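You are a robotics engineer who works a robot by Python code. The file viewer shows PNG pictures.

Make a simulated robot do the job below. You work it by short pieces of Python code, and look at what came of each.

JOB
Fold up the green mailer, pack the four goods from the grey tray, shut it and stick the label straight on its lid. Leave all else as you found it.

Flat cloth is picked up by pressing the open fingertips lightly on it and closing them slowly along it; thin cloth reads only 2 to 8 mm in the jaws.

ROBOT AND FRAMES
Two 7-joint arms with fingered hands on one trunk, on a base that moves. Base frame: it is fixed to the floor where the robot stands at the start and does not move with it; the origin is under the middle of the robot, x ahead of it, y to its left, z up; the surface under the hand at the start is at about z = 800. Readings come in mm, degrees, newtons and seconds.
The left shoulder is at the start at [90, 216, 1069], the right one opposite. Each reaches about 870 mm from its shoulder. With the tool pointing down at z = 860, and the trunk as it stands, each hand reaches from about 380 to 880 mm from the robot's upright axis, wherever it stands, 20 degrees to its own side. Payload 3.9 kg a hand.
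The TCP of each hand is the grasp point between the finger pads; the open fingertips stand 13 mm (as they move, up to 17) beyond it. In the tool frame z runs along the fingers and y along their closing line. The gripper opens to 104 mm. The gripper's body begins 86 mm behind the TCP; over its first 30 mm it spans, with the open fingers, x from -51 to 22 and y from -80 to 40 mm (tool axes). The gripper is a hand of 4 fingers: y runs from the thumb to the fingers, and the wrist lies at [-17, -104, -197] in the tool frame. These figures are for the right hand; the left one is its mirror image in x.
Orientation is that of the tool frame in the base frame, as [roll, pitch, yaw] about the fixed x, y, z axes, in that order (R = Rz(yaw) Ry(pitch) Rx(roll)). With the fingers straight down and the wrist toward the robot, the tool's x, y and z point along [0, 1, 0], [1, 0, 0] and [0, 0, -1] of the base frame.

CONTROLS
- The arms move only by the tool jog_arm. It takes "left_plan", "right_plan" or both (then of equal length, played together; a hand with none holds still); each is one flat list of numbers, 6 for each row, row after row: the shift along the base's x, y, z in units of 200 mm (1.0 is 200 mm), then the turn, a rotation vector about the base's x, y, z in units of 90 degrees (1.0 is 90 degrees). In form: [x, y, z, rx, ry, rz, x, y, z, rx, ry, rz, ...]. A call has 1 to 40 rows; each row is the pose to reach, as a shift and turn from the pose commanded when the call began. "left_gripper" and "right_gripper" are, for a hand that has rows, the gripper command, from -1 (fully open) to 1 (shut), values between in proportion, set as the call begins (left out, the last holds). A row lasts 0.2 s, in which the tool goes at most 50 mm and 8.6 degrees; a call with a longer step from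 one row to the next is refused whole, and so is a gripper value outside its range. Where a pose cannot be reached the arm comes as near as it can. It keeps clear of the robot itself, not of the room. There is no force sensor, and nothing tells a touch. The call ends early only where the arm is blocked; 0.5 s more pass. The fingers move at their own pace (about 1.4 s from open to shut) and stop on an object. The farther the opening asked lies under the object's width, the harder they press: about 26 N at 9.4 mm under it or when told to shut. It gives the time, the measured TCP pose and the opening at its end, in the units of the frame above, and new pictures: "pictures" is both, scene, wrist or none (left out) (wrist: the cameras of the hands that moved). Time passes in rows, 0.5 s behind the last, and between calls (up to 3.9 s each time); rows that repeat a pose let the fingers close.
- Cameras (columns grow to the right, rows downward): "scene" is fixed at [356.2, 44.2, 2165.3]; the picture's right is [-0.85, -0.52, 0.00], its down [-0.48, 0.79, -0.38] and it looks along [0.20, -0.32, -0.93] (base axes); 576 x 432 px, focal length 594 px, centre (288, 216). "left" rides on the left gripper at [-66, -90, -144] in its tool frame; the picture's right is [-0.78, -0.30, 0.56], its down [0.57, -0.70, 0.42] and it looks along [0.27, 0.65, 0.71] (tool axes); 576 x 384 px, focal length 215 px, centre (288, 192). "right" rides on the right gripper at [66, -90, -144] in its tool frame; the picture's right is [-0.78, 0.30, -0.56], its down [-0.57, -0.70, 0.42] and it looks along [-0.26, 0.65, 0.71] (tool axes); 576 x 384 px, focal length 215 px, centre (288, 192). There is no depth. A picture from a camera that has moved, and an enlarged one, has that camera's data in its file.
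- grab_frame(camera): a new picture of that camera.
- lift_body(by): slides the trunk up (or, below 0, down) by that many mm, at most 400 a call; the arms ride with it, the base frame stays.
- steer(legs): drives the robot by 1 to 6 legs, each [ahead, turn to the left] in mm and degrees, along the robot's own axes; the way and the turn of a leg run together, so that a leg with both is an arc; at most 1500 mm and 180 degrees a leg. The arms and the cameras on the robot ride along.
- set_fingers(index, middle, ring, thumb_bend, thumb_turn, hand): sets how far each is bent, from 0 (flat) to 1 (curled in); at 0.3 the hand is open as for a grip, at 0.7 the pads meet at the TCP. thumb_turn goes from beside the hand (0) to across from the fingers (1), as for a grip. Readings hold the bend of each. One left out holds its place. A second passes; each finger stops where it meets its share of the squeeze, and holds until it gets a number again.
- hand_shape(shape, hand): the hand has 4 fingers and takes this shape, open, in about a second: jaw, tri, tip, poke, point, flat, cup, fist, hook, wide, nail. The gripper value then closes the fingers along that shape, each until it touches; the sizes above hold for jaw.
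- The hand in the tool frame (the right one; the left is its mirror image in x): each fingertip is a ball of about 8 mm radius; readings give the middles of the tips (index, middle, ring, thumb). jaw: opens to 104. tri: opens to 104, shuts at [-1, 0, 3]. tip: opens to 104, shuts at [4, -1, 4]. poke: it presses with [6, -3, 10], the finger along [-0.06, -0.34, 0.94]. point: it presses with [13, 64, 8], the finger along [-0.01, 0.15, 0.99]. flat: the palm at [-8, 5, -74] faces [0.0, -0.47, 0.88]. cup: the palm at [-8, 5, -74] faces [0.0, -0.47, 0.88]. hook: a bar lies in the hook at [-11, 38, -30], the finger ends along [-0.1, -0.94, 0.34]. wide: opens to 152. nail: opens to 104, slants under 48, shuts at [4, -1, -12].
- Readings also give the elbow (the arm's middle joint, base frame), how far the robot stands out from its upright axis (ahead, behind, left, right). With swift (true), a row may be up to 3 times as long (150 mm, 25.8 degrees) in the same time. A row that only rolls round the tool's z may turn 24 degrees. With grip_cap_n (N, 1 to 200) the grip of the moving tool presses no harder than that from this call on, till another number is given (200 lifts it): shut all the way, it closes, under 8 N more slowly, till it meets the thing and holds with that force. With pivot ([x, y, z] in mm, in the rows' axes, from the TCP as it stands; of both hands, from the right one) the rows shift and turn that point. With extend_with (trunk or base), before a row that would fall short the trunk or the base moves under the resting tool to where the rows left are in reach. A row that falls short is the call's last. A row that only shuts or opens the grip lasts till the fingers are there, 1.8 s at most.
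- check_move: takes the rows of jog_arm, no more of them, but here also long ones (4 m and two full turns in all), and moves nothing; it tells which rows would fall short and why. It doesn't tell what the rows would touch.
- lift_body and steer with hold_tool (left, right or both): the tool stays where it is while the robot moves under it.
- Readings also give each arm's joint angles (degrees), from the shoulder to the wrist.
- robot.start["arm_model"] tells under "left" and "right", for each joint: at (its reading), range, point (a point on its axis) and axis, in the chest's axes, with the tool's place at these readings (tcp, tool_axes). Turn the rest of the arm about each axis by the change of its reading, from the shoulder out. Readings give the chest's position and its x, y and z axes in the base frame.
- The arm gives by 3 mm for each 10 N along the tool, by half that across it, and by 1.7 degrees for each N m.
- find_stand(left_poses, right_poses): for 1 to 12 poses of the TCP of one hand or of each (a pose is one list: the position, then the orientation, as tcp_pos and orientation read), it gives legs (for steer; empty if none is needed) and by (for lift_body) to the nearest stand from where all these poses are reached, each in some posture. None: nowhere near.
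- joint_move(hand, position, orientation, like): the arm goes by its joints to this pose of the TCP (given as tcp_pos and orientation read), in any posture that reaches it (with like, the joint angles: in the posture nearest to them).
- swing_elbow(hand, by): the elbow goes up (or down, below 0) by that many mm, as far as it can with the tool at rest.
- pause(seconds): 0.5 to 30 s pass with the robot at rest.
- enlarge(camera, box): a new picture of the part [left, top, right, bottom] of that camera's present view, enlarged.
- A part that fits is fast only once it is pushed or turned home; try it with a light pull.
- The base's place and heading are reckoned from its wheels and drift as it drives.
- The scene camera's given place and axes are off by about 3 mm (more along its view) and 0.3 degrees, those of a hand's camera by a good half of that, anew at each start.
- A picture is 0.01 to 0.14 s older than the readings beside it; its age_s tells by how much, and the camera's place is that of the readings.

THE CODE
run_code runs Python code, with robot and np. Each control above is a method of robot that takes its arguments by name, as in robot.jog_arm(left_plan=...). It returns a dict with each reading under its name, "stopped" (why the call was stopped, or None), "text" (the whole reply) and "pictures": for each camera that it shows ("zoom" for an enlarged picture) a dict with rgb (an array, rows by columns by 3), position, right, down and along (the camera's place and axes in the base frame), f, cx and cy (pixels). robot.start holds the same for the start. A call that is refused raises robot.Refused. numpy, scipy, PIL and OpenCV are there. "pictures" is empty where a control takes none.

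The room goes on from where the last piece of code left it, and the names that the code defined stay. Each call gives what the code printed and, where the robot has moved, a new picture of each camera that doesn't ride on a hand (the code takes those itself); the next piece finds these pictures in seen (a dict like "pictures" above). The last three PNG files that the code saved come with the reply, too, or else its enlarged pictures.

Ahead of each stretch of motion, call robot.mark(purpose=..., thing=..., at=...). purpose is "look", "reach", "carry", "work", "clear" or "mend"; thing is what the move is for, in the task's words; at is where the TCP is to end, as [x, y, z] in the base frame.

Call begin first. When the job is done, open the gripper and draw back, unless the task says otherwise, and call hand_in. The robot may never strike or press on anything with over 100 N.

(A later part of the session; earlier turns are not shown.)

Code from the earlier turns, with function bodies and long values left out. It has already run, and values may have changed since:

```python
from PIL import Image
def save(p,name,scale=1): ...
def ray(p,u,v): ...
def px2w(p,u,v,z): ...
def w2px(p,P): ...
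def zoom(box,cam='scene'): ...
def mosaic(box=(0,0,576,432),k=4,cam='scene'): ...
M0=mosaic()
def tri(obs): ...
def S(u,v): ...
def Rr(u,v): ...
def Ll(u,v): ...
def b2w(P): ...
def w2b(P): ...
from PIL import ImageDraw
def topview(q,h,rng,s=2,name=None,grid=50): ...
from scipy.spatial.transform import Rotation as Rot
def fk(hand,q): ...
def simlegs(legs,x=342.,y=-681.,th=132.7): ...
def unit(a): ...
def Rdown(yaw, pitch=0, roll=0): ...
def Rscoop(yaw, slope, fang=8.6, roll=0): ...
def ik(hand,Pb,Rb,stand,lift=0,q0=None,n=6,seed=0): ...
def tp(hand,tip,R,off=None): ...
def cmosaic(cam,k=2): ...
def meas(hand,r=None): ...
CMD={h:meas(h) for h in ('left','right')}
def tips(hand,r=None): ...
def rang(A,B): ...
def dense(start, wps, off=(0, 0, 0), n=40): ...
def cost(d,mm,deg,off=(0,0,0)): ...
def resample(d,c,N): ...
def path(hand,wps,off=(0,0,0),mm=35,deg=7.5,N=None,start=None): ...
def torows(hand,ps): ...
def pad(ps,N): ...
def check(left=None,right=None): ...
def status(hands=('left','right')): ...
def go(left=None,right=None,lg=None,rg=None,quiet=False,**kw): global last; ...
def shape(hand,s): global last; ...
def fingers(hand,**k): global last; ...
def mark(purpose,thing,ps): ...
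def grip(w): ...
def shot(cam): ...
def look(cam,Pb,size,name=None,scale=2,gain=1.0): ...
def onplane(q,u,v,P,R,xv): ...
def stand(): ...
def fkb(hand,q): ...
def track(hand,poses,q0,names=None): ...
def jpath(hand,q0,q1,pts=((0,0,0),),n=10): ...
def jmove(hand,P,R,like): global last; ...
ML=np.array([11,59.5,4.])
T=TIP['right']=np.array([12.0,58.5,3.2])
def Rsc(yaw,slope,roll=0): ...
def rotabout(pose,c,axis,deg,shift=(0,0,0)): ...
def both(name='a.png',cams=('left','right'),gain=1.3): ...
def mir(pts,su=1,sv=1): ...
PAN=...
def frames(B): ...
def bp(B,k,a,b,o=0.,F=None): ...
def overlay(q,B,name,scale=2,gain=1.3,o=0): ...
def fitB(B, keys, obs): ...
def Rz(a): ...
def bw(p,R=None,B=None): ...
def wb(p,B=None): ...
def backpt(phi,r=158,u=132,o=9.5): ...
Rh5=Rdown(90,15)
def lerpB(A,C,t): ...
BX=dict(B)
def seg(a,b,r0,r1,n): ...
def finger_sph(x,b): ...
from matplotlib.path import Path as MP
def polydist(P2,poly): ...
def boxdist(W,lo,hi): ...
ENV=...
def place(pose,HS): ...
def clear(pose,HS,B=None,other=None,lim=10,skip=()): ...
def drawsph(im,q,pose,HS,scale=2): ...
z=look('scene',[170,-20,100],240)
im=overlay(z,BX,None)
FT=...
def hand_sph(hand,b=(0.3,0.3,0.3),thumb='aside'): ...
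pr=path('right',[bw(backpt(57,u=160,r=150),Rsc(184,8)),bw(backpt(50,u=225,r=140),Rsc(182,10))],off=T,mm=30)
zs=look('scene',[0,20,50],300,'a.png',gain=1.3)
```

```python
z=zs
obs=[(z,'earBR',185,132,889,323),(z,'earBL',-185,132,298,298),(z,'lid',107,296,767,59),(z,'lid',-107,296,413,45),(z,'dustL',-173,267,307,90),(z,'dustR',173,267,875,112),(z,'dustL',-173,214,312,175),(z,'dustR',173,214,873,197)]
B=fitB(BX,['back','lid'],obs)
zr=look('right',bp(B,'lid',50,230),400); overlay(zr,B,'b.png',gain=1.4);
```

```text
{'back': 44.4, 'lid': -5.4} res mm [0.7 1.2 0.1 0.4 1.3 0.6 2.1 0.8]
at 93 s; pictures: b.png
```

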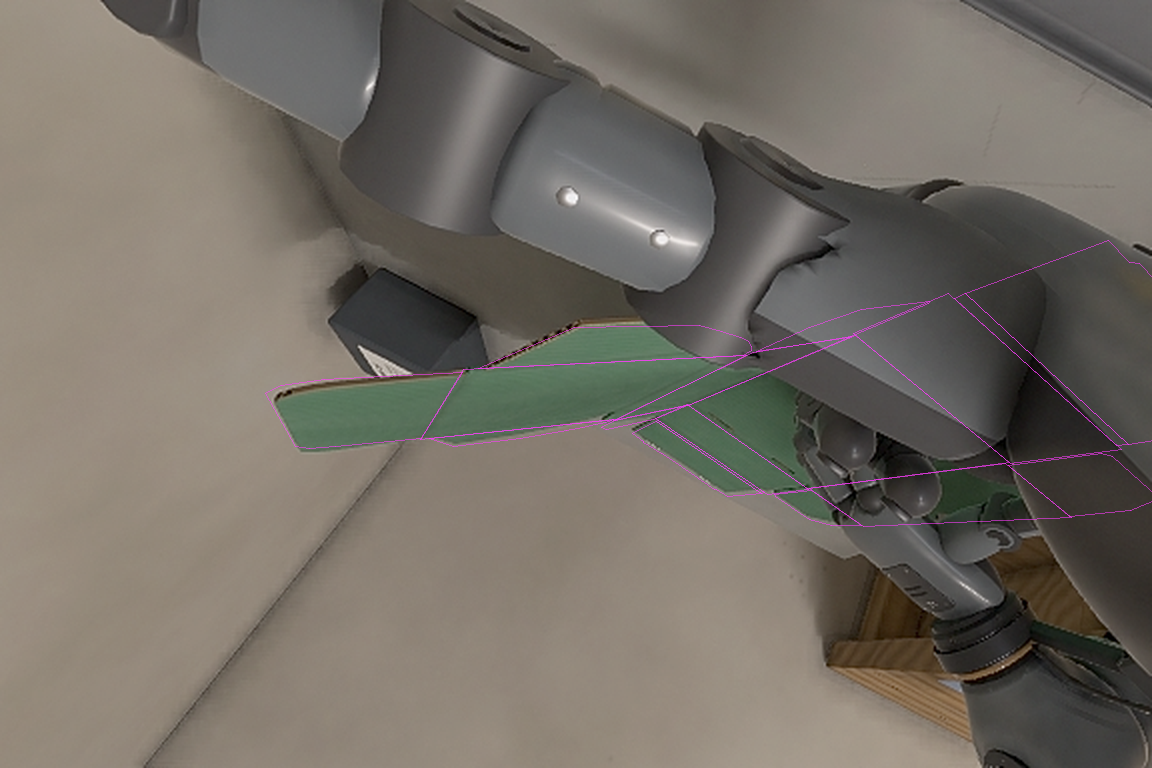

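```python
BX=dict(B); BX.update(dustR=0)
def Rfin(hand,yaw,slope,roll,fang):
    # fingers head along yaw, sloping down; roll 0 = palm up, +90 = palm toward the hand's inner side, 180 = palm down
    R=Rscoop(yaw,slope,fang); d=R@np.array([0,np.sin(np.radians(fang)),np.cos(np.radians(fang))])
    return Rot.from_rotvec(d*np.radians(-roll if hand=='right' else roll)).as_matrix()@R
R=Rfin('right',180,0,90,39); print('palm faces',(R@[0,-np.cos(np.radians(39)),np.sin(np.radians(39))]).round(2))
last=robot.pause(seconds=1.5)
Rh6=Rdown(90,0)
pl=path('left',[(CMD['left'][0]+[-4,-20,25],CMD['left'][1])])
status()
```

```text
palm faces [-0. -1.  0.]
left tcp [ 76.2 -37.9  -3.9] err [ 3.2 -1.4  5.1] rot 1.3 w 151.4 q [ 38.  65. -79. 116.  -9. -49.  95.] elb [-185. -407.  273.]
   tips [[88.4, 19.8, 9.8], [65.5, 22.5, 10.3], [41.2, 19.3, 12.4], [184.4, -104.7, 67.3]] tool [[-11.8, 59.3, 2.9], [11.1, 61.9, 3.2], [35.4, 59.2, 0.4], [-108.4, -43.5, -87.2]] bend [0.3, 0.29, 0.3, 0.06, 0.0]
right tcp [265.7  66.9 160. ] err [ 0.6 -0.   0.3] rot 0.2 w 158.3 q [ 37.  57. -51.  88. -55.  34. -69.] elb [ 693. -260.  260.]
   tips [[266.5, 82.8, 77.4], [258.2, 57.2, 108.7], [259.7, 34.3, 116.8], [384.8, 143.1, 188.0]] tool [[15.2, 82.0, -10.8], [-11.6, 51.3, -4.5], [-33.1, 41.8, -10.8], [106.6, -43.4, -86.8]] bend [0.12, 0.39, 0.47, 0.0, 0.0]
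at 94 s; pictures: scene
```

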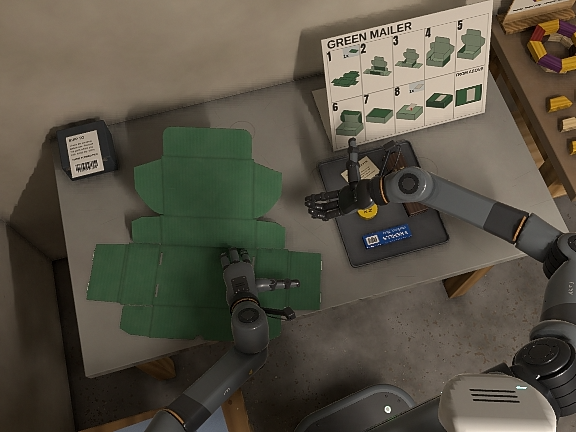

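```python
mark('reach','green mailer',bw([60,-50,30]))
pl=path('left',[([62,15,22],Rh5),bw([66,5,32],Rdown(90,4))],off=ML,mm=25)
go(pl,quiet=True)
fingers('left',index=0.06,middle=0.1,ring=0.06); status()
```

```text
["left joints allow a turn about the tool's z of: [20.0, -120.0]"]
left tcp [ 45.5 -86.8  32.5] err [1.6 0.1 0.7] rot 0.2 w 161.1 q [ 49.  84. -85. 128.  20. -33.  68.] elb [-214. -434.  369.]
   tips [[87.8, -8.8, 55.3], [63.6, 2.6, 45.8], [36.9, 9.5, 55.5], [133.4, -167.5, 116.3]] tool [[-16.0, 88.7, -16.7], [10.5, 91.3, -6.9], [38.1, 90.3, -16.7], [-108.4, -43.5, -87.2]] bend [0.05, 0.1, 0.06, 0.06, 0.0]
right tcp [264.2  68.8 158.6] err [-0.8  1.9 -1.1] rot 0.2 w 158.3 q [ 37.  57. -51.  88. -55.  34. -69.] elb [ 693. -260.  260.]
   tips [[265.1, 84.7, 76.0], [252.7, 61.8, 69.8], [249.4, 35.0, 77.0], [383.3, 145.0, 186.6]] tool [[15.2, 82.0, -10.8], [-10.2, 89.0, -6.5], [-36.9, 81.1, -9.5], [106.6, -43.4, -86.8]] bend [0.12, 0.12, 0.14, 0.0, 0.0]
at 97 s; pictures: scene
```

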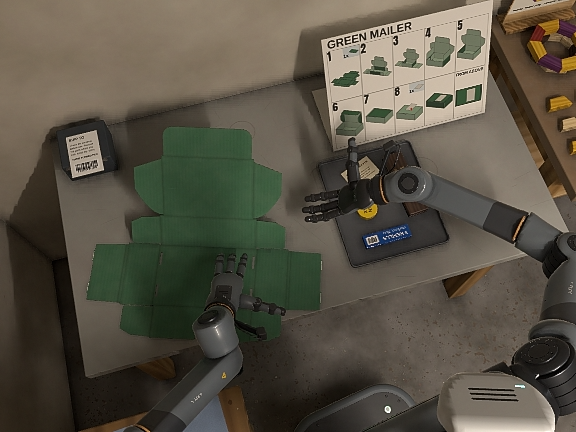

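```python
FT['index'][0.0]=[(31,-74),(62,-48),(81,-32),(94,-22)]; FT['index'][0.12]=[(31,-74),(56,-43),(71,-24),(82,-11)]
FT['middle'][0.0]=[(33,-72),(70,-45),(90,-29),(103,-19)]; FT['middle'][0.12]=[(33,-72),(66,-42),(80,-21),(89,-6)]
FT['ring'][0.0]=[(31,-74),(64,-49),(84,-33),(97,-23)]; FT['ring'][0.12]=[(31,-74),(60,-44),(73,-24),(83,-10.5)]
PADR=hand_sph('right',(0.12,0.12,0.12)); FLATL=hand_sph('left',(0.05,0.02,0.06))
TM=np.array([-10.2,89,-6.5]); TL=np.array([11,89.5,-16.7])
def pdist(pose,HS,B,panels):
    W=place(pose,HS); F=frames(B); best=(1e9,None)
    for k in panels:
        L=(W-F[k][1])@F[k][0]; e=polydist(L[:,:2],PAN[k][3]); d=np.hypot(e,L[:,2])-HS[0][:,3]-1.5
        i=d.argmin()
        if d[i]<best[0]: best=(d[i],HS[1][i]+'/'+k,L[i,:2].round())
    return best
def touch(pt,R,off,HS,B,panels,n,gap=0.,start=45):
    # come from the side n until the hand touches one of the panels
    s=start
    for it in range(60):
        pose=(pt+n*s-R@off,R); d=pdist(pose,HS,B,panels)
        if abs(d[0]-gap)<0.1: break
        s-=(d[0]-gap)*0.8
    return pose,d
def backpose(phi,hd,sl,ro,u,r,gap=0,lid=0):
    Bk=dict(BX); Bk.update(back=phi,lid=lid,tuck=0); F=frames(Bk)
    pt=bp(Bk,'lid',u,75+r); n=-F['lid'][0][:,2]
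    pose,d=touch(pt,Rz(BX['yaw'])@Rfin('right',hd,sl,ro,39),TM,PADR,Bk,('lid','dustR','back','earBR'),n,gap)
    return pose,d,Bk
HOLD=bw([66,36,7],Rdown(90,5)); HOLD=(HOLD[0]-HOLD[1]@TL,HOLD[1])
keysB=[(44,192,12,35,200,135,12,-5),(44,194,12,35,125,135,6,-5),(60,196,12,55,110,130,0,0),(75,197,11,70,100,125,0,1),(90,198,10,85,95,120,0,2),(105,197,15,100,90,115,0,2),(120,196,20,115,88,112,0,2),(130,194,23,125,86,110,0,2),(150,190,28,145,85,110,0,2),(170,182,32,166,85,110,0,2)]
KB=[]
for k in keysB:
    pose,d,Bk=backpose(*k); KB.append(pose)
    print(k[0],d[1:],(pose[0]+pose[1]@TM).round(),clear(pose,PADR,Bk,(HOLD,FLATL) if k[0]<135 else None,lim=8),'| L',clear(HOLD,FLATL,Bk,lim=8,skip=('base','table')))
track('right',KB,last['right_joint angles']);
```

```text
44 (None,) [-3.27908558e+09 -9.92845146e+09  1.29120032e+10] {} | L {}
44 ('index/dustR', array([165., 247.])) [166. 129.  75.] {'index/dustR': 6, 'ring/dustR': 6} | L {}
60 ('ringtip/dustR', array([125., 184.])) [140.  97. 108.] {'index/lid': 7, 'indextip/lid': 2, 'middle/lid': 8, 'middletip/lid': 2, 'index/dustR': 1, 'indextip/dustR': 1, 'middle/dustR': 4, 'middletip/dustR': 2, 'ring/dustR': 1, 'ringtip/dustR': 0} | L {}
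75 ('ringtip/dustR', array([114., 178.])) [120.  69. 120.] {'index/lid': 4, 'indextip/lid': 2, 'middle/lid': 4, 'middletip/lid': 1, 'ringtip/lid': 2, 'index/dustR': 3, 'indextip/dustR': 3, 'middle/dustR': 4, 'middletip/dustR': 3, 'ring/dustR': 2, 'ringtip/dustR': 0} | L {}
90 ('ringtip/lid', array([107., 172.])) [105.  40. 122.] {'index/lid': 5, 'indextip/lid': 3, 'middle/lid': 5, 'middletip/lid': 1, 'ring/lid': 5, 'ringtip/lid': 0, 'index/dustR': 5, 'indextip/dustR': 5, 'middle/dustR': 5, 'middletip/dustR': 6, 'ring/dustR': 3, 'ringtip/dustR': 0} | L {}
105 ('ringtip/lid', array([102., 167.])) [ 90.  12. 115.] {'index/lid': 5, 'indextip/lid': 2, 'middle/lid': 4, 'middletip/lid': 0, 'ring/lid': 3, 'ringtip/lid': 0, 'index/dustR': 6, 'middle/dustR': 7, 'ring/dustR': 3, 'ringtip/dustR': 1} | L {}
120 ('middletip/lid', array([ 88., 186.])) [ 80. -13. 103.] {'ringtip/back': 7, 'index/lid': 5, 'indextip/lid': 2, 'middle/lid': 4, 'middletip/lid': 0, 'ring/lid': 4, 'ringtip/lid': 0, 'index/dustR': 6, 'middle/dustR': 8, 'ring/dustR': 4, 'ringtip/dustR': 3} | L {}
130 ('middletip/lid', array([ 86., 184.])) [ 73. -27.  92.] {'ringtip/back': 6, 'index/lid': 5, 'indextip/lid': 2, 'middle/lid': 5, 'middletip/lid': 0, 'ring/lid': 4, 'ringtip/lid': 1, 'index/dustR': 7, 'ring/dustR': 4, 'ringtip/dustR': 4} | L {'middletip/back': 7}
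150 ('middletip/lid', array([ 85., 184.])) [ 64. -53.  65.] {'ringtip/back': 6, 'index/lid': 7, 'indextip/lid': 3, 'middle/lid': 5, 'middletip/lid': 0, 'ring/lid': 5, 'ringtip/lid': 1, 'ring/dustR': 6, 'ringtip/dustR': 6} | L {'index/back': -4, 'indextip/back': 5, 'middle/back': -9, 'middletip/back': -2, 'ring/back': -7, 'ringtip/back': 5, 'index/lid': -13, 'middle/lid': -13, 'ring/lid': -13, 'thumb/lid': -12, 'palm/lid': -23, 'neck/lid': -32, 'wrist/lid': 0, 'neck/tuck': -32, 'wrist/tuck': -26, 'cam/tuck': 6, 'index/dustR': 5, 'thumb/dustR': -3, 'palm/dustR': 5}
170 ('middletip/lid', array([ 85., 184.])) [ 59. -68.  30.] {'ringtip/back': 5, 'indextip/lid': 4, 'middle/lid': 5, 'middletip/lid': 0, 'ring/lid': 5, 'ringtip/lid': 1, 'ring/dustR': 6, 'ringtip/dustR': 7} | L {'index/back': -7, 'indextip/back': -9, 'middle/back': -5, 'middletip/back': -8, 'ring/back': -7, 'ringtip/back': -9, 'index/lid': 4, 'ring/lid': 6}
0 16614642353.1 [155.  -2.  -3.  51. -95.  41. -84.] elb [ 318. -386.  632.] wr [ 185. -591.  872.]
1 0.0 [  40.   21.  -29.   47.  -57.   63. -133.] elb [ 544. -232.  187.] wr [422.  87. 152.]
2 0.0 [  35.   20.  -25.   59.  -67.   62. -144.] elb [ 548. -251.  169.] wr [399.  58. 176.]
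3 0.0 [  31.   18.  -23.   65.  -73.   62. -156.] elb [ 543. -269.  152.] wr [383.  32. 175.]
4 0.0 [  27.   15.  -22.   70.  -77.   63. -170.] elb [ 538. -290.  136.] wr [371.   7. 165.]
5 11.0 [  23.   16.  -22.   80.  -90.   60. -172.] elb [ 545. -306.  128.] wr [351. -29. 184.]
6 22.9 [  28.   28.  -37.   88.  -90.   47. -172.] elb [ 594. -281.  157.] wr [331. -65. 199.]
7 24.7 [  35.   37.  -50.   92.  -90.   36. -172.] elb [ 617. -256.  190.] wr [318. -89. 197.]
8 19.0 [  56.   45.  -80.   95.  -90.   14. -172.] elb [ 621. -199.  277.] wr [ 303. -123.  176.]
9 0.0 [  71.   42.  -94.   96. -132.    9. -134.] elb [ 582. -167.  330.] wr [ 294. -138.  146.]
at 97 s; pictures: none, as the robot has not moved
```

```python
TR=np.array([-36.9,82,-10.])
def backpose(phi,hd,sl,ro,u,r,gap=0,lid=0):
    Bk=dict(BX); Bk.update(back=phi,lid=lid,tuck=0); F=frames(Bk)
    pt=bp(Bk,'lid',u,75+r); n=-F['lid'][0][:,2]
    pose,d=touch(pt,Rz(BX['yaw'])@Rfin('right',hd,sl,ro,39),TR,PADR,Bk,('lid','dustR','back','earBR'),n,gap)
    return pose,d,Bk
keysB=[(44,192,12,20,130,115,7,-5),(60,196,12,28,112,112,0,0),(75,197,12,34,102,110,0,1),(90,198,13,40,96,108,0,2),(105,196,16,44,92,106,0,2),(120,194,20,46,90,105,0,2),(130,192,23,48,90,105,0,2),(150,188,27,50,90,105,0,2),(171,182,30,52,90,105,0,2)]
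KB=[]
for k in keysB:
    pose,d,Bk=backpose(*k); KB.append(pose)
    print(k[0],d[1:],(pose[0]+pose[1]@TR).round(),{a:b for a,b in clear(pose,PADR,Bk,(HOLD,FLATL) if k[0]<135 else None,lim=12).items() if not a.startswith(('index','middle','ring'))})
pre=(KB[0][0]+Rz(BX['yaw'])@[70,8,8],KB[0][1])
track('right',[pre]+KB,last['right_joint angles']);
pr=path('right',[pre]+KB,mm=25); print(len(pr)); check(None,pr)
Bk=dict(BX); Bk.update(back=130,lid=2); Bk2=dict(BX); Bk2.update(back=171,lid=2)
wl=[bw([66,30,20],Rdown(90,5)),bw([35,-75,24],Rdown(80,3)),bw([-90,-130,34],Rdown(50,0)),bw([-215,-100,45],Rdown(25,0))]
plx=path('left',wl,off=TL,start=HOLD)
for ps in plx: print((wb(ps[0]+ps[1]@TL)).round(),clear(ps,FLATL,Bk,lim=12,skip=('base','table')))
for a in (140,150,160,171):
    Bk2['back']=a; print(a,clear(plx[-1],FLATL,Bk2,lim=20))
track('left',[HOLD]+plx[2::3]+[plx[-1]],last['left_joint angles']);
```

```text
44 ('ring/dustR', array([146., 196.])) [165. 111.  65.] {}
60 ('ringtip/dustR', array([111., 188.])) [138.  85.  94.] {}
75 ('ringtip/lid', array([101., 186.])) [119.  62. 106.] {}
90 ('ringtip/lid', array([ 95., 183.])) [105.  37. 110.] {}
105 ('ringtip/lid', array([ 91., 181.])) [ 92.  12. 106.] {}
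120 ('ringtip/lid', array([ 89., 179.])) [ 82. -12.  96.] {}
130 ('ringtip/lid', array([ 89., 179.])) [ 77. -27.  87.] {}
150 ('ringtip/lid', array([ 89., 179.])) [ 69. -51.  61.] {}
171 ('ringtip/lid', array([ 89., 178.])) [ 65. -65.  26.] {}
0 0.0 [  36.   30.  -30.   55.  -52.   62. -117.] elb [ 591. -247.  187.] wr [483.  78. 160.]
1 0.0 [  43.   23.  -36.   45.  -49.   58. -120.] elb [ 542. -223.  197.] wr [414.  93. 152.]
2 0.0 [  42.   23.  -34.   53.  -55.   58. -122.] elb [ 544. -225.  195.] wr [387.  80. 182.]
3 0.0 [  40.   22.  -33.   60.  -59.   57. -123.] elb [ 548. -235.  185.] wr [369.  58. 194.]
4 0.0 [  37.   23.  -34.   67.  -64.   55. -124.] elb [ 553. -244.  177.] wr [353.  33. 202.]
5 0.0 [  35.   25.  -37.   76.  -69.   48. -120.] elb [ 567. -251.  173.] wr [335.  -3. 211.]
6 0.0 [  36.   30.  -44.   82.  -73.   41. -112.] elb [ 584. -247.  183.] wr [316. -35. 217.]
7 0.0 [  40.   34.  -51.   87.  -76.   35. -106.] elb [ 596. -236.  200.] wr [304. -59. 220.]
8 0.0 [ 48.  39. -65.  92. -82.  22. -91.] elb [ 605. -213.  236.] wr [283. -98. 209.]
9 0.0 [  50.   37.  -68.   94. -110.   21.  -62.] elb [ 595. -207.  239.] wr [ 264. -133.  185.]
19
every row is in reach
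right fingertips at the last pose, as now bent (base frame): [[674.0, -232.0, 861.0], [664.0, -222.0, 838.0], [641.0, -214.0, 826.0], [625.0, -282.0, 1019.0]]
[61. 12. 21.] {}
[ 51. -19.  22.] {}
[ 42. -51.  23.] {}
[ 28. -78.  25.] {}
[ -1. -91.  27.] {}
[ -30. -104.   29.] {}
[ -59. -116.   32.] {}
[ -88. -129.   34.] {}
[-120. -123.   37.] {}
[-151. -115.   39.] {}
[-183. -108.   42.] {}
[-215. -100.   45.] {}
140 {}
150 {}
160 {}
171 {}
0 0.0 [ 28.  74. -67. 120.  16. -34.  59.] elb [-206. -453.  295.] wr [  -9. -194.  169.]
1 0.0 [ 35.  96. -82. 127.   8. -13.  67.] elb [-224. -497.  396.] wr [ -82. -253.  191.]
2 0.0 [ 14.  99. -56. 101. -29.  29.  89.] elb [-223. -523.  400.] wr [-214. -239.  204.]
3 0.0 [ 33.  84. -65.  63. -34.  66.  70.] elb [-219. -462.  350.] wr [-341. -169.  216.]
4 38.2 [  63.   57. -147.   14.   23.   88.   38.] elb [-161. -336.  316.] wr [-400.  -93.  240.]
5 38.2 [  63.   57. -147.   14.   23.   88.   38.] elb [-161. -336.  316.] wr [-400.  -93.  240.]
at 97 s; pictures: scene
```

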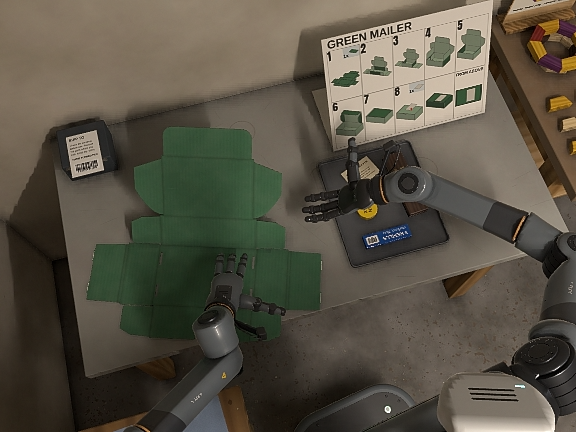

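```python
fingers('left',middle=0.02)
HOLD=bw([66,34,3],Rdown(90,5)); HOLD=(HOLD[0]-HOLD[1]@TL,HOLD[1])
pl=path('left',[(HOLD[0]+[0,0,14],HOLD[1])],mm=20); pl+=path('left',[HOLD],mm=7,start=pl[-1])
pr=path('right',[pre,KB[0]],mm=25)
mark('reach','green mailer',pr)
go(pl,pr)
pr=path('right',KB[1:7],mm=20)
mark('work','green mailer',pr)
go(None,pr); status(('left',))
zs=look('scene',[0,-20,50],300,'a.png',gain=1.3)
```

```text
["left joints allow a turn about the tool's z of: [340.0, -130.0]", "right joints allow a turn about the tool's z of: [30.0, -40.0]"]
left tcp [ 44.8 -82.7 -16.7] err [0.6 3.3 4.7] rot 1.1 w 161.3 q [ 40.  78. -82. 120.   7. -29.  74.] elb [-210. -432.  326.]
   tips [[87.9, -4.2, 10.1], [65.9, 15.4, 10.3], [36.3, 12.8, 9.6], [132.0, -166.4, 64.7]] tool [[-16.3, 90.3, -17.6], [10.7, 102.0, -16.4], [38.1, 90.3, -16.7], [-108.4, -43.5, -87.2]] bend [0.05, 0.02, 0.07, 0.06, 0.0]
right tcp [192.7 118.9 150.6] err [ 0.2  0.5 -0.6] rot 0.2 w 158.3 q [  45.   26.  -44.   46.  -40.   56. -122.] elb [ 549. -214.  203.]
   tips [[167.3, 160.0, 81.8], [159.7, 137.7, 69.2], [164.7, 111.1, 62.5], [292.8, 216.2, 186.4]] tool [[15.2, 82.0, -10.8], [-10.2, 89.0, -6.5], [-37.4, 84.2, -10.7], [106.6, -43.4, -86.8]] bend [0.12, 0.12, 0.12, 0.0, 0.0]
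["right joints allow a turn about the tool's z of: [110.0, -40.0]"]
right tcp [ 85.2 -55.1 171. ] err [-0.5  0.4 -1.1] rot 0.6 w 158.3 q [  43.   37.  -57.   88.  -69.   30. -108.] elb [ 605. -222.  215.]
   tips [[66.7, 10.4, 121.6], [65.8, -4.4, 99.4], [76.2, -25.3, 84.9], [157.1, 23.4, 268.3]] tool [[15.2, 82.0, -10.8], [-10.2, 89.0, -6.5], [-36.9, 83.2, -9.8], [106.6, -43.4, -86.8]] bend [0.12, 0.12, 0.13, 0.0, 0.0]
left tcp [ 45.  -82.5 -16.5] err [0.8 3.5 4.9] rot 1.3 w 160.5 q [ 40.  78. -82. 120.   7. -29.  74.] elb [-209. -433.  326.]
   tips [[87.0, -4.7, 9.8], [66.3, 16.8, 12.8], [35.9, 11.6, 8.6], [131.7, -166.5, 65.2]] tool [[-15.6, 89.3, -16.6], [10.8, 103.6, -18.0], [38.1, 88.8, -15.4], [-108.4, -43.5, -87.2]] bend [0.07, 0.02, 0.07, 0.06, 0.0]
at 103 s; pictures: scene, a.png
```

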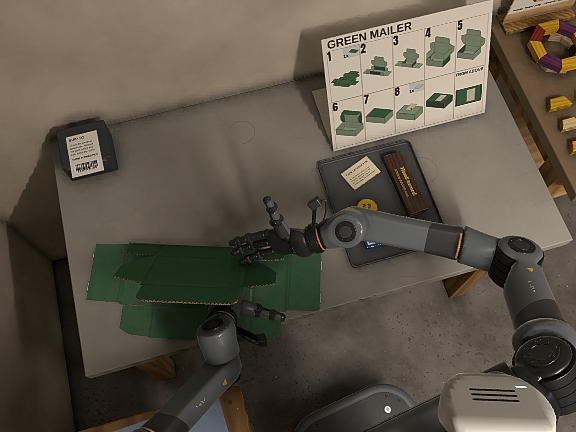

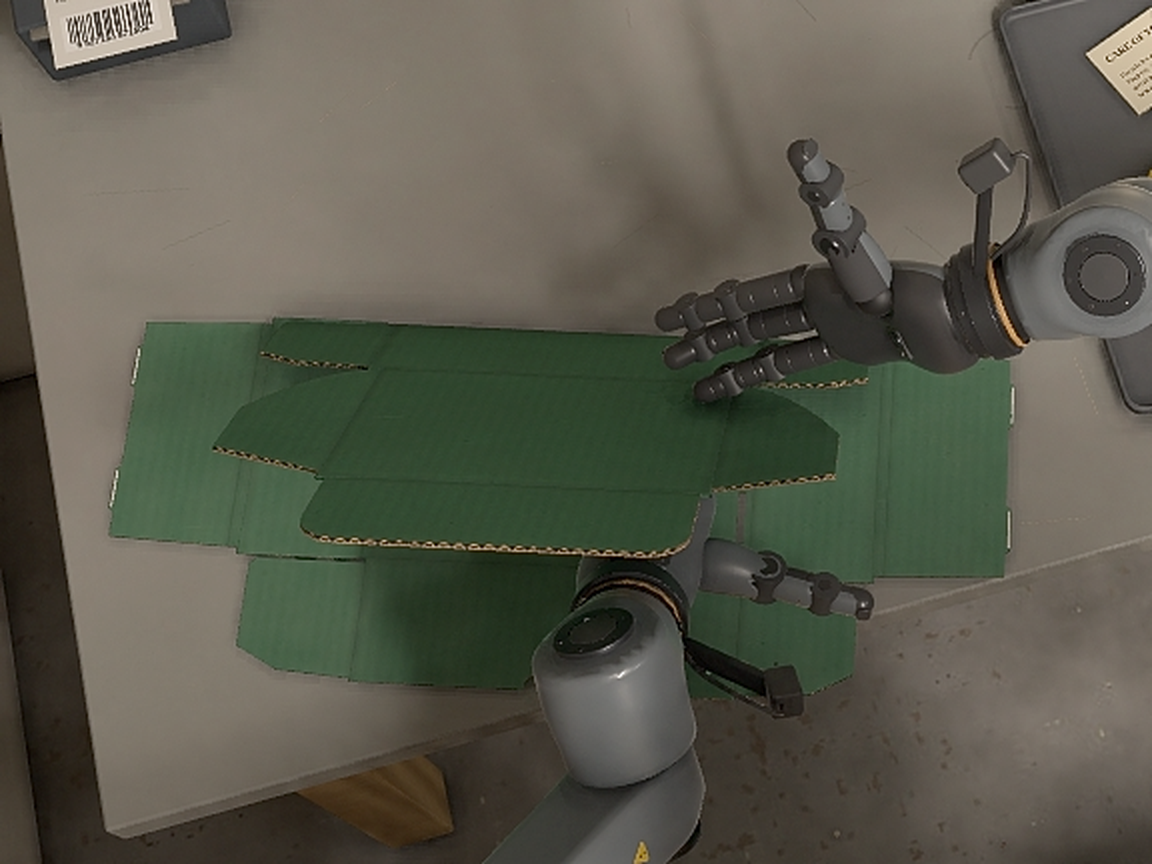

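```python
wl=[bw([66,30,20],Rdown(90,5)),bw([35,-70,24],Rdown(92,3)),bw([-90,-135,36],Rdown(95,0)),bw([-215,-150,45],Rdown(95,0))]
plx=path('left',wl,off=TL)
for ps in plx: 
    c=clear(ps,FLATL,Bk,lim=15,skip=('base','table'))
    if c: print((wb(ps[0]+ps[1]@TL)).round(),c)
for a in (140,150,160,171):
    Bk2['back']=a; print(a,clear(plx[-1],FLATL,Bk2,lim=20))
r=check(plx)
if 'every row' in r['text']:
    mark('clear','green mailer',plx)
    go(plx)
    zs=look('scene',[0,-20,50],300,'a.png',gain=1.3)
```

```text
[62. 16. 21.] {'middletip/back': 14}
[ 28. -74.  25.] {'indextip/front': 14, 'ringtip/front': 13}
140 {}
150 {}
160 {}
171 {}
every row is in reach
left fingertips at the last pose, as now bent (base frame): [[826.0, 26.0, 845.0], [856.0, 29.0, 846.0], [870.0, 56.0, 844.0], [676.0, 84.0, 915.0]]
["left joints allow a turn about the tool's z of: [220.0, -100.0]", 'stopped in row 2 (left hand): the arm was blocked; the commanded pose is now the measured one']
STOPPED stopped in row 2 (left hand): the arm was blocked; the commanded pose is now the measured one
left tcp [ 41.7 -83.3 -16.6] err [0. 0. 0.] rot 0.0 w 162.6 q [ -3.  40. -25. 121.  25. -54.  14.] elb [-112. -533.  143.]
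   tips [[85.6, -1.0, 16.7], [63.0, 15.8, 10.2], [32.7, 10.7, 9.1], [128.8, -167.7, 64.2]] tool [[-15.8, 95.0, -22.8], [10.9, 103.1, -15.1], [38.1, 88.8, -15.4], [-108.4, -43.5, -87.2]] bend [0.0, 0.01, 0.08, 0.06, 0.0]
right tcp [ 86.9 -55.6 170. ] err [0. 0. 0.] rot 0.0 w 158.3 q [  43.   37.  -57.   88.  -69.   30. -108.] elb [ 604. -223.  217.]
   tips [[68.1, 9.5, 120.2], [67.3, -5.4, 98.1], [79.2, -25.8, 82.5], [158.4, 23.7, 266.9]] tool [[15.2, 82.0, -10.8], [-10.2, 89.0, -6.5], [-37.6, 84.0, -11.4], [106.6, -43.4, -86.8]] bend [0.12, 0.12, 0.12, 0.0, 0.0]
Traceback (most recent call last):
  File "code64", line 12, in <module>
    go(plx)
    ~~^^^^^
  File "code19", line 68, in go
    status(); raise RuntimeError('stopped')
              ^^^^^^^^^^^^^^^^^^^^^^^^^^^^^
RuntimeError: stopped
at 106 s; pictures: scene
```

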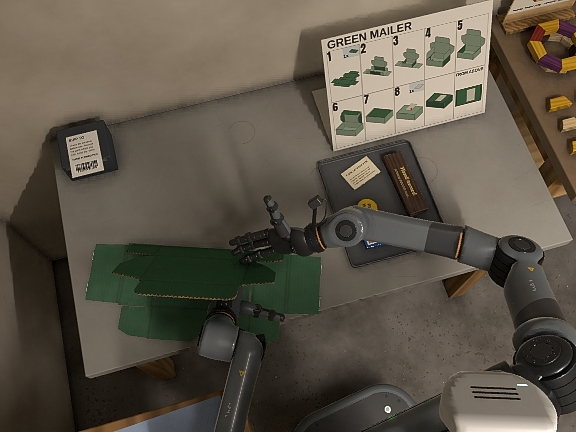

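```python
print(last['text'])
save(zoom([60,216,348,432]),'a.png',2)
both('b.png')
P,R,J=fkb('left',last['left_joint angles']); print(J.round())
```

```text
clock: 105.6
left_tcp_pos: [643.2, -185.1, 783.4]
left_orientation: [173.5, -0.5, 29.1]
left_grip_width: 162.6
left_shape: fingers
left_bend: [0.0, 0.01, 0.08, 0.06, 0.0]
left_fingertips: [[-15.8, 95.0, -22.8], [10.9, 103.1, -15.1], [38.1, 88.8, -15.4], [-108.4, -43.5, -87.2]]
left_joint angles: [-3.2, 40.5, -25.3, 120.9, 24.7, -53.7, 13.7]
left_elbow: [416.7, 232.9, 943.4]
right_tcp_pos: [632.8, -237.1, 970.0]
right_orientation: [-83.1, -43.3, -25.9]
right_grip_width: 158.3
right_shape: fingers
right_bend: [0.12, 0.12, 0.12, 0.0, 0.0]
right_fingertips: [[15.2, 82.0, -10.8], [-10.2, 89.0, -6.5], [-37.6, 84.0, -11.4], [106.6, -43.4, -86.8]]
right_joint angles: [43.3, 36.9, -56.7, 87.5, -68.9, 29.7, -108.4]
right_elbow: [158.7, -503.0, 1017.2]
left joints allow a turn about the tool's z of: [220.0, -100.0]
trunk travel left (down, up): [-626.0, 314.0]
robot x, y, heading: [118.0, -48.8, -35.0]
stands out: [614.0, 243.0, 478.0, 428.0]
chest position: [119.3, -51.6, 1173.8]
chest axes: [[0.8205, -0.5716, -0.0004], [0.5716, 0.8205, 0.002], [-0.0008, -0.0018, 1.0]]
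stopped in row 2 (left hand): the arm was blocked; the commanded pose is now the measured one
[[ 136. -511.  375.]
 [  67. -521.  375.]
 [  12. -534.  309.]
 [-111. -534.  146.]
 [ -72. -429.  134.]
 [ -13. -199.  170.]
 [  -1. -163.  130.]]
at 106 s; pictures: a.png, b.png
```

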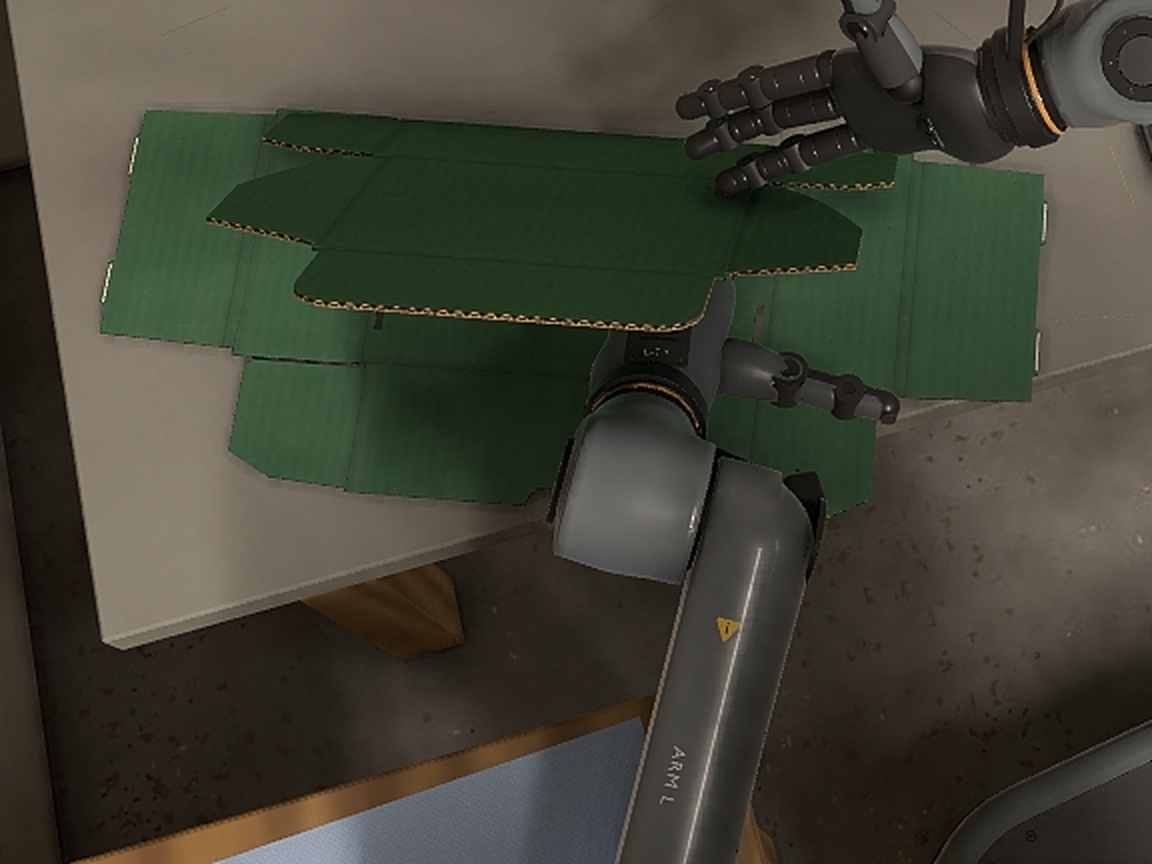

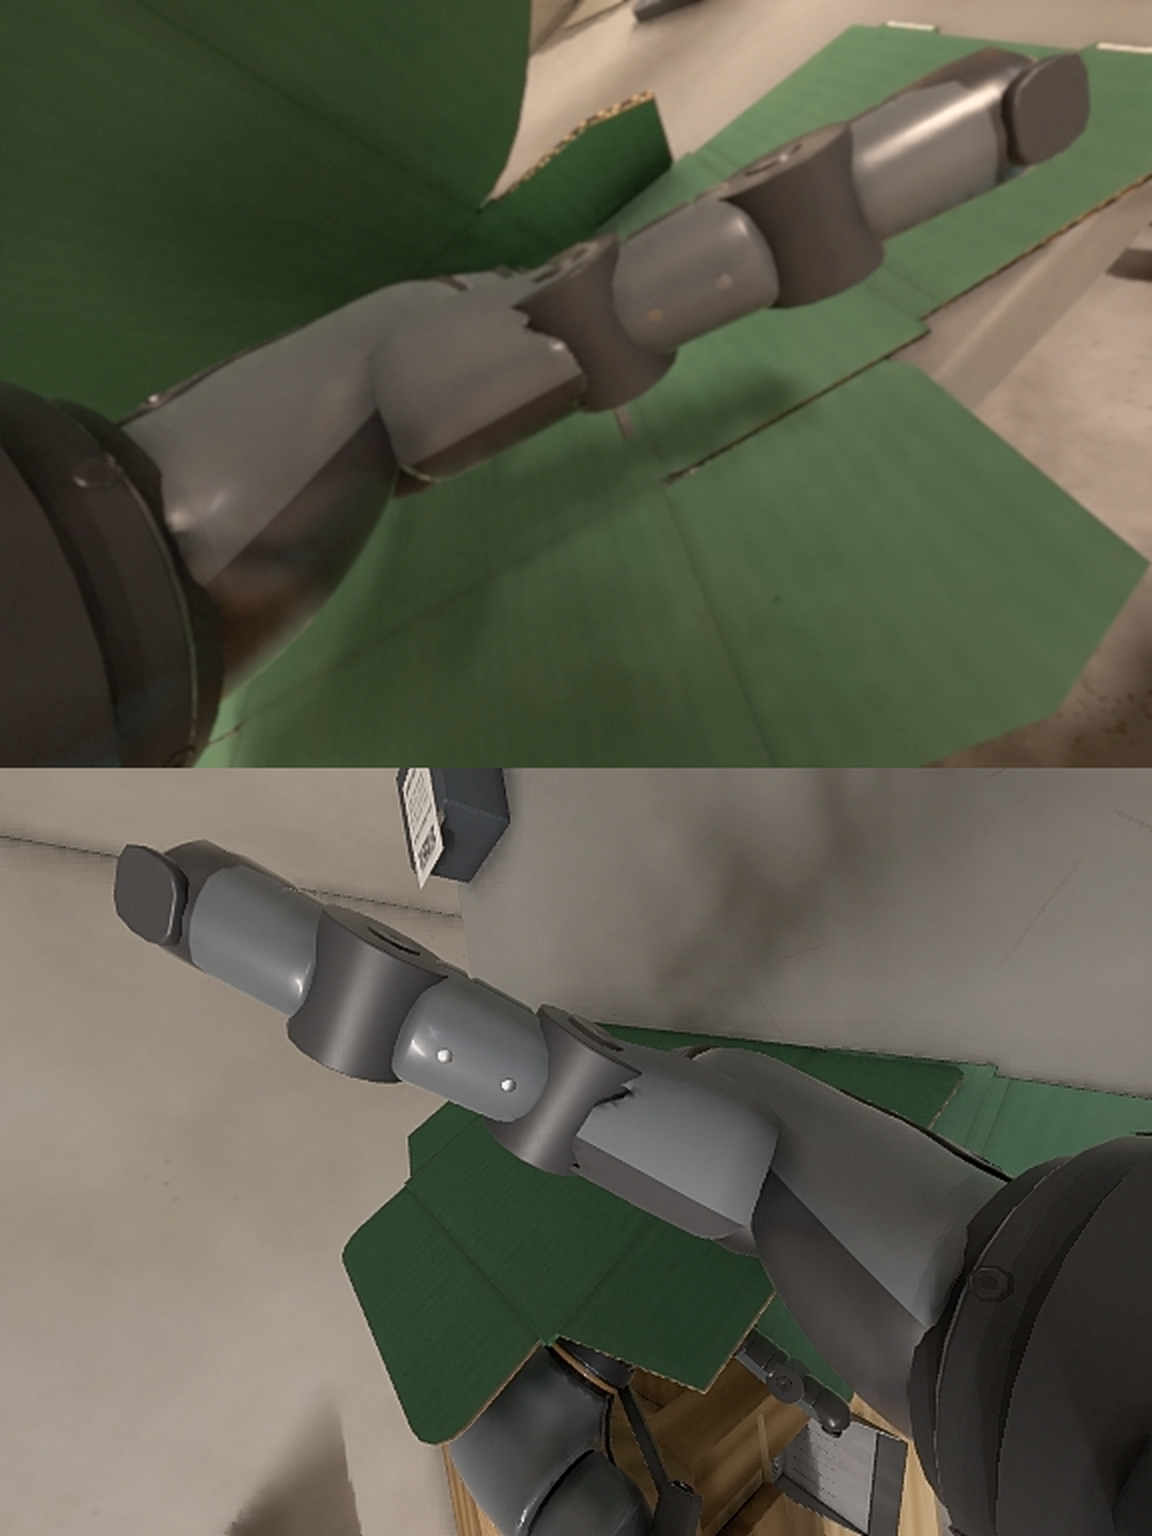

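```python
qr=shot('right'); print([w2b(px2w(qr,u/2,(v-768)/2,864)).round() for u,v in [(790,1420),(905,1440),(890,1530),(775,1490)]])
Ms=mosaic((72,324,360,432))
a=topview(M0,64,(-250,60,-400,-250),2); b=topview(Ms,64,(-250,60,-400,-250),2)
im=Image.new('RGB',(620,600)); im.paste(a,(0,0)); im.paste(b,(0,300)); im.save('a.png')
mark('mend','green mailer',CMD['left'][0])
last=robot.swing_elbow(hand='left',by=120); print(last['stopped'])
last=robot.lift_body(by=110,hold_tool='both'); print(last['stopped']); status(); ST,LF=stand(); print(ST,LF)
```

```text
[array([ 108., -182.,   64.]), array([ 161., -167.,   64.]), array([ 150., -215.,   64.]), array([  93., -231.,   64.])]
None
None
left tcp [ 40.8 -84.1 -16.5] err [-0.9 -0.8  0.1] rot 0.2 w 162.3 q [ 12.  56. -57. 102.   7. -27.  49.] elb [-162. -481.  305.]
   tips [[86.5, -1.5, 18.0], [61.4, 13.6, 10.2], [32.4, 11.0, 9.2], [127.9, -168.2, 64.6]] tool [[-17.4, 95.9, -24.2], [11.1, 101.5, -15.6], [37.8, 90.0, -15.7], [-108.4, -43.5, -87.2]] bend [0.0, 0.01, 0.07, 0.06, 0.0]
right tcp [ 85.8 -54.2 171.3] err [-1.1  1.4  1.3] rot 0.2 w 158.3 q [  33.   26.  -54.   74.  -65.   32. -130.] elb [ 573. -267.  268.]
   tips [[66.9, 11.1, 121.8], [66.1, -3.8, 99.6], [77.2, -25.2, 85.9], [157.4, 24.7, 268.4]] tool [[15.2, 82.0, -10.8], [-10.2, 89.0, -6.5], [-36.8, 82.2, -10.1], [106.6, -43.4, -86.8]] bend [0.12, 0.12, 0.13, 0.0, 0.0]
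(np.float64(296.7341018721193), np.float64(-558.5772904618727), np.float64(97.90616256351448)) 234.70000000000005
at 110 s; pictures: scene, a.png
```

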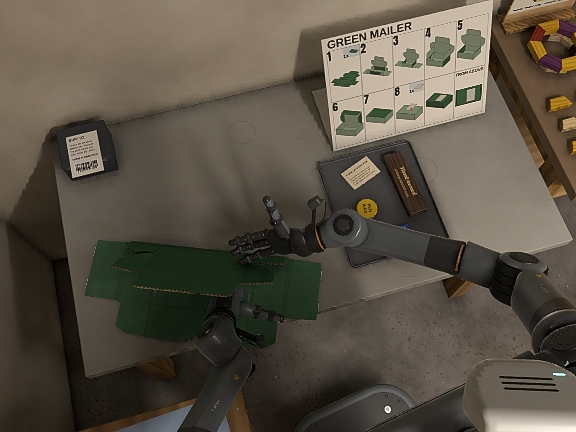

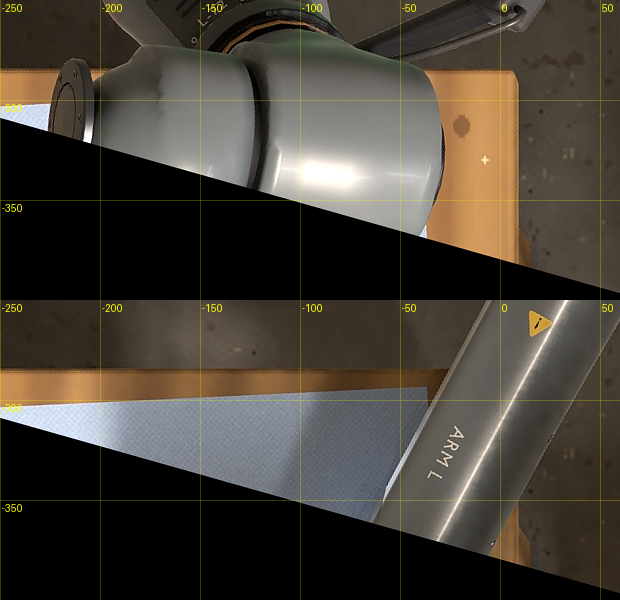

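```python
zs=look('scene',[0,-20,50],300); overlay(zs,Bk,'a.png');
```

```text
at 110 s; pictures: a.png
```

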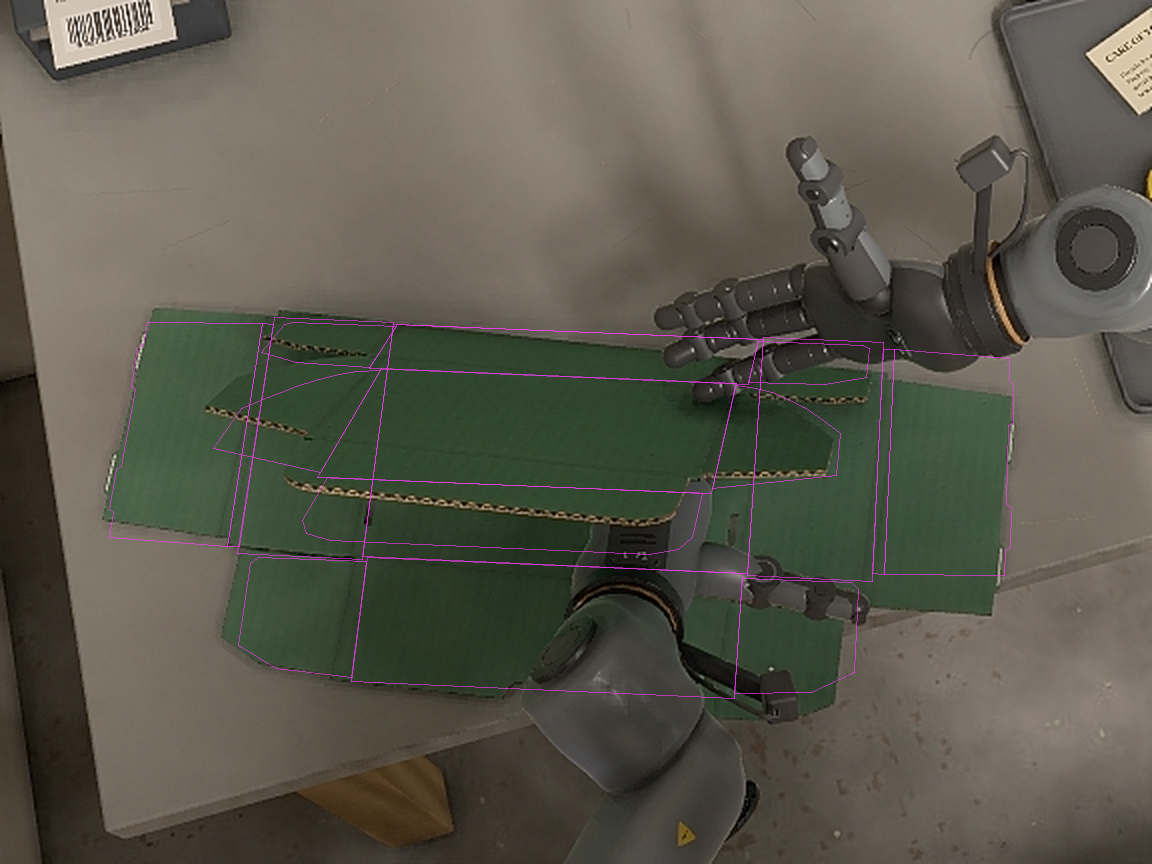

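```python
z=zs; B=dict(BX); B.update(back=122,lid=2,yaw=-21)
obs=[(z,'inR',273.5,69.5,1012,396),(z,'inR',273.5,-69.5,993,614),(z,'inL',-273.5,69.5,154,308),(z,'inL',-273.5,-69.5,104,520),(z,'earFL',-185,-132,222,634),(z,'earFR',185,-132,835,701),
(z,'earBR',185,132,866,398),(z,'earBL',-185,132,262,339),(z,'dustL',-173,267,205,408),(z,'dustR',173,267,828,470),(z,'tuck',82,366,641,523),(z,'tuck',-82,366,318,492)]
B=fitB(B,['x','y','z','pitch','roll','yaw','back','lid'],obs)
B=fitB({**B,'z':1.5,'pitch':0,'roll':0},['x','y','yaw','back','lid'],obs); BX=dict(B)
print(wb(tips('left')),wb(tips('right')))
print(clear(meas('left'),FLATL,BX,lim=12),clear(meas('right'),PADR,BX,lim=6))
```

```text
{'x': -16.1, 'y': -16.4, 'z': 0.7, 'pitch': -0.6, 'roll': 0.5, 'yaw': -21.7, 'back': 124.7, 'lid': 2.0} res mm [0.8 0.7 0.6 1.4 1.4 0.3 0.4 1.8 1.8 2.  2.2 1.2]
{'x': -15.6, 'y': -16.7, 'yaw': -21.8, 'back': 124.4, 'lid': 1.7} res mm [1.3 0.6 0.5 0.4 2.1 0.6 0.6 1.9 1.2 1.5 4.  2.3]
[[ 89.1301362   52.01197494  17.955059  ]
 [ 60.22158374  56.70715993  10.22066618]
 [ 34.2892726   43.60325105   9.24454568]
 [189.45523716 -87.4069601   64.64118832]] [[ 66.33415152  56.47164695 121.7719323 ]
 [ 71.07722098  42.34662968  99.62160094]
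 [ 89.26472004  26.61320077  85.89447115]
 [145.2382735  102.72025624 268.3677224 ]]
{'index/base': 4, 'indextip/base': -1, 'middle/base': 4, 'middletip/base': 0, 'ring/base': 4, 'ringtip/base': -1, 'index/back': 12, 'indextip/back': 9, 'middle/back': 3, 'middletip/back': 1, 'ringtip/back': 11, 'index/table': 7, 'indextip/table': 2, 'middle/table': 7, 'middletip/table': 3, 'ring/table': 7, 'ringtip/table': 2} {'ring/lid': 4, 'ringtip/lid': 0, 'ring/dustR': 6}
at 110 s; pictures: none, as the robot has not moved
```

```python
CMD['left']=meas('left')
def parB(phi): return [np.interp(phi,[120,130,150,171],x) for x in ([194,192,188,182],[20,23,27,30],[46,48,50,52],[90,90,90,90],[103,103,103,103])]
wl=[bw([60,10,18],Rdown(92,6)),bw([45,-65,22],Rdown(94,6)),bw([-90,-140,36],Rdown(96,0)),bw([-215,-150,45],Rdown(96,0))]
plx=path('left',wl,off=TL,mm=40)
phi=126; pr=[]
for ps in plx:
    ok=phi
    for a in np.arange(phi,min(171,phi+9)+.1,1):
        Bt=dict(BX); Bt.update(back=a,lid=3)
        if clear(ps,FLATL,Bt,lim=10,skip=[k for k in list(PAN)+list(ENV) if k not in ('back','lid','tuck','dustR','dustL','earBR','earBL')]): break
        ok=a
    phi=ok; pose=backpose(phi,*parB(phi),0,2)[0]; pr.append(pose)
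    print(wb(ps[0]+ps[1]@TL).round(),phi,clear(ps,FLATL,None,(pose,PADR),lim=15,skip=('table',)))
while phi<171:
    phi=min(171,phi+8); pr.append(backpose(phi,*parB(phi),0,2)[0])
print(rang(pr[0][1],CMD['right'][1]),np.linalg.norm(pr[0][0]-CMD['right'][0]))
r=check(plx,pr)
```

```text
[59.  6. 18.] 135.0 {}
[ 52. -32.  20.] 143.0 {}
[ 40. -68.  23.] 149.0 {}
[  6. -87.  26.] 150.0 {}
[ -28. -106.   30.] 151.0 {}
[ -63. -125.   33.] 152.0 {}
[ -98. -141.   37.] 154.0 {}
[-137. -144.   39.] 154.0 {}
[-176. -147.   42.] 163.0 {}
[-215. -150.   45.] 171.0 {}
4.362717273193561 21.58755527002872
every row is in reach
left fingertips at the last pose, as now bent (base frame): [[839.0, 19.0, 853.0], [866.0, 28.0, 843.0], [883.0, 53.0, 844.0], [689.0, 90.0, 916.0]]
right fingertips at the last pose, as now bent (base frame): [[672.0, -223.0, 864.0], [662.0, -212.0, 841.0], [640.0, -203.0, 828.0], [620.0, -270.0, 1022.0]]
at 110 s; pictures: scene
```

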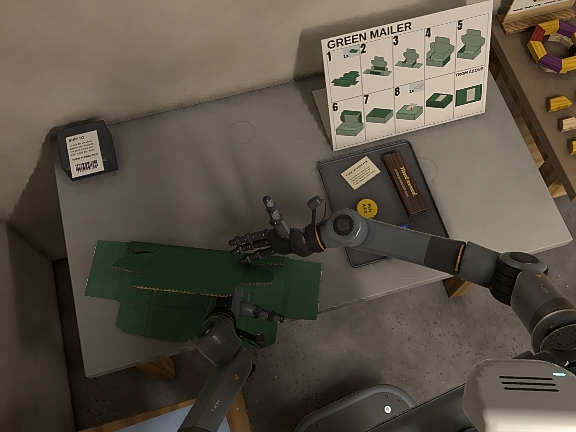

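```python
p0=(CMD['left'][0]+Rz(BX['yaw'])@[0,-12,7],CMD['left'][1])
mark('work','green mailer',pr)
go([p0]+plx,[backpose(129,*parB(129),0,2)[0]]+pr+[pr[-1]]*3)
zs=look('scene',[0,-20,50],300); Bt=dict(BX); Bt.update(back=171,lid=2); overlay(zs,Bt,'a.png');
```

```text
["left joints allow a turn about the tool's z of: [70.0, -210.0]", "right joints allow a turn about the tool's z of: [110.0, -110.0]"]
left tcp [-284.4 -166.4   28.5] err [ 0.2 -1.1  0.2] rot 0.5 w 163.3 q [ 35.  89. -93.  80.  16.  21.  65.] elb [-225. -480.  471.]
   tips [[-241.5, -76.3, 57.5], [-266.2, -64.8, 46.3], [-296.2, -69.0, 45.1], [-192.7, -237.8, 116.4]] tool [[-16.5, 98.4, -29.3], [10.5, 102.7, -18.2], [38.2, 90.3, -17.1], [-108.4, -43.5, -87.2]] bend [0.0, 0.02, 0.06, 0.06, 0.0]
right tcp [  48.5 -104.2  113.9] err [-0.7  1.1  3.9] rot 0.3 w 158.3 q [  40.   28.  -71.   80. -112.   11.  -71.] elb [ 566. -237.  292.]
   tips [[49.6, -35.7, 65.1], [48.9, -49.8, 42.4], [56.6, -73.9, 31.0], [120.0, -42.4, 222.8]] tool [[15.2, 82.0, -10.8], [-10.2, 89.0, -6.5], [-36.4, 80.3, -9.1], [106.6, -43.4, -86.8]] bend [0.12, 0.12, 0.14, 0.0, 0.0]
at 113 s; pictures: scene, a.png
```

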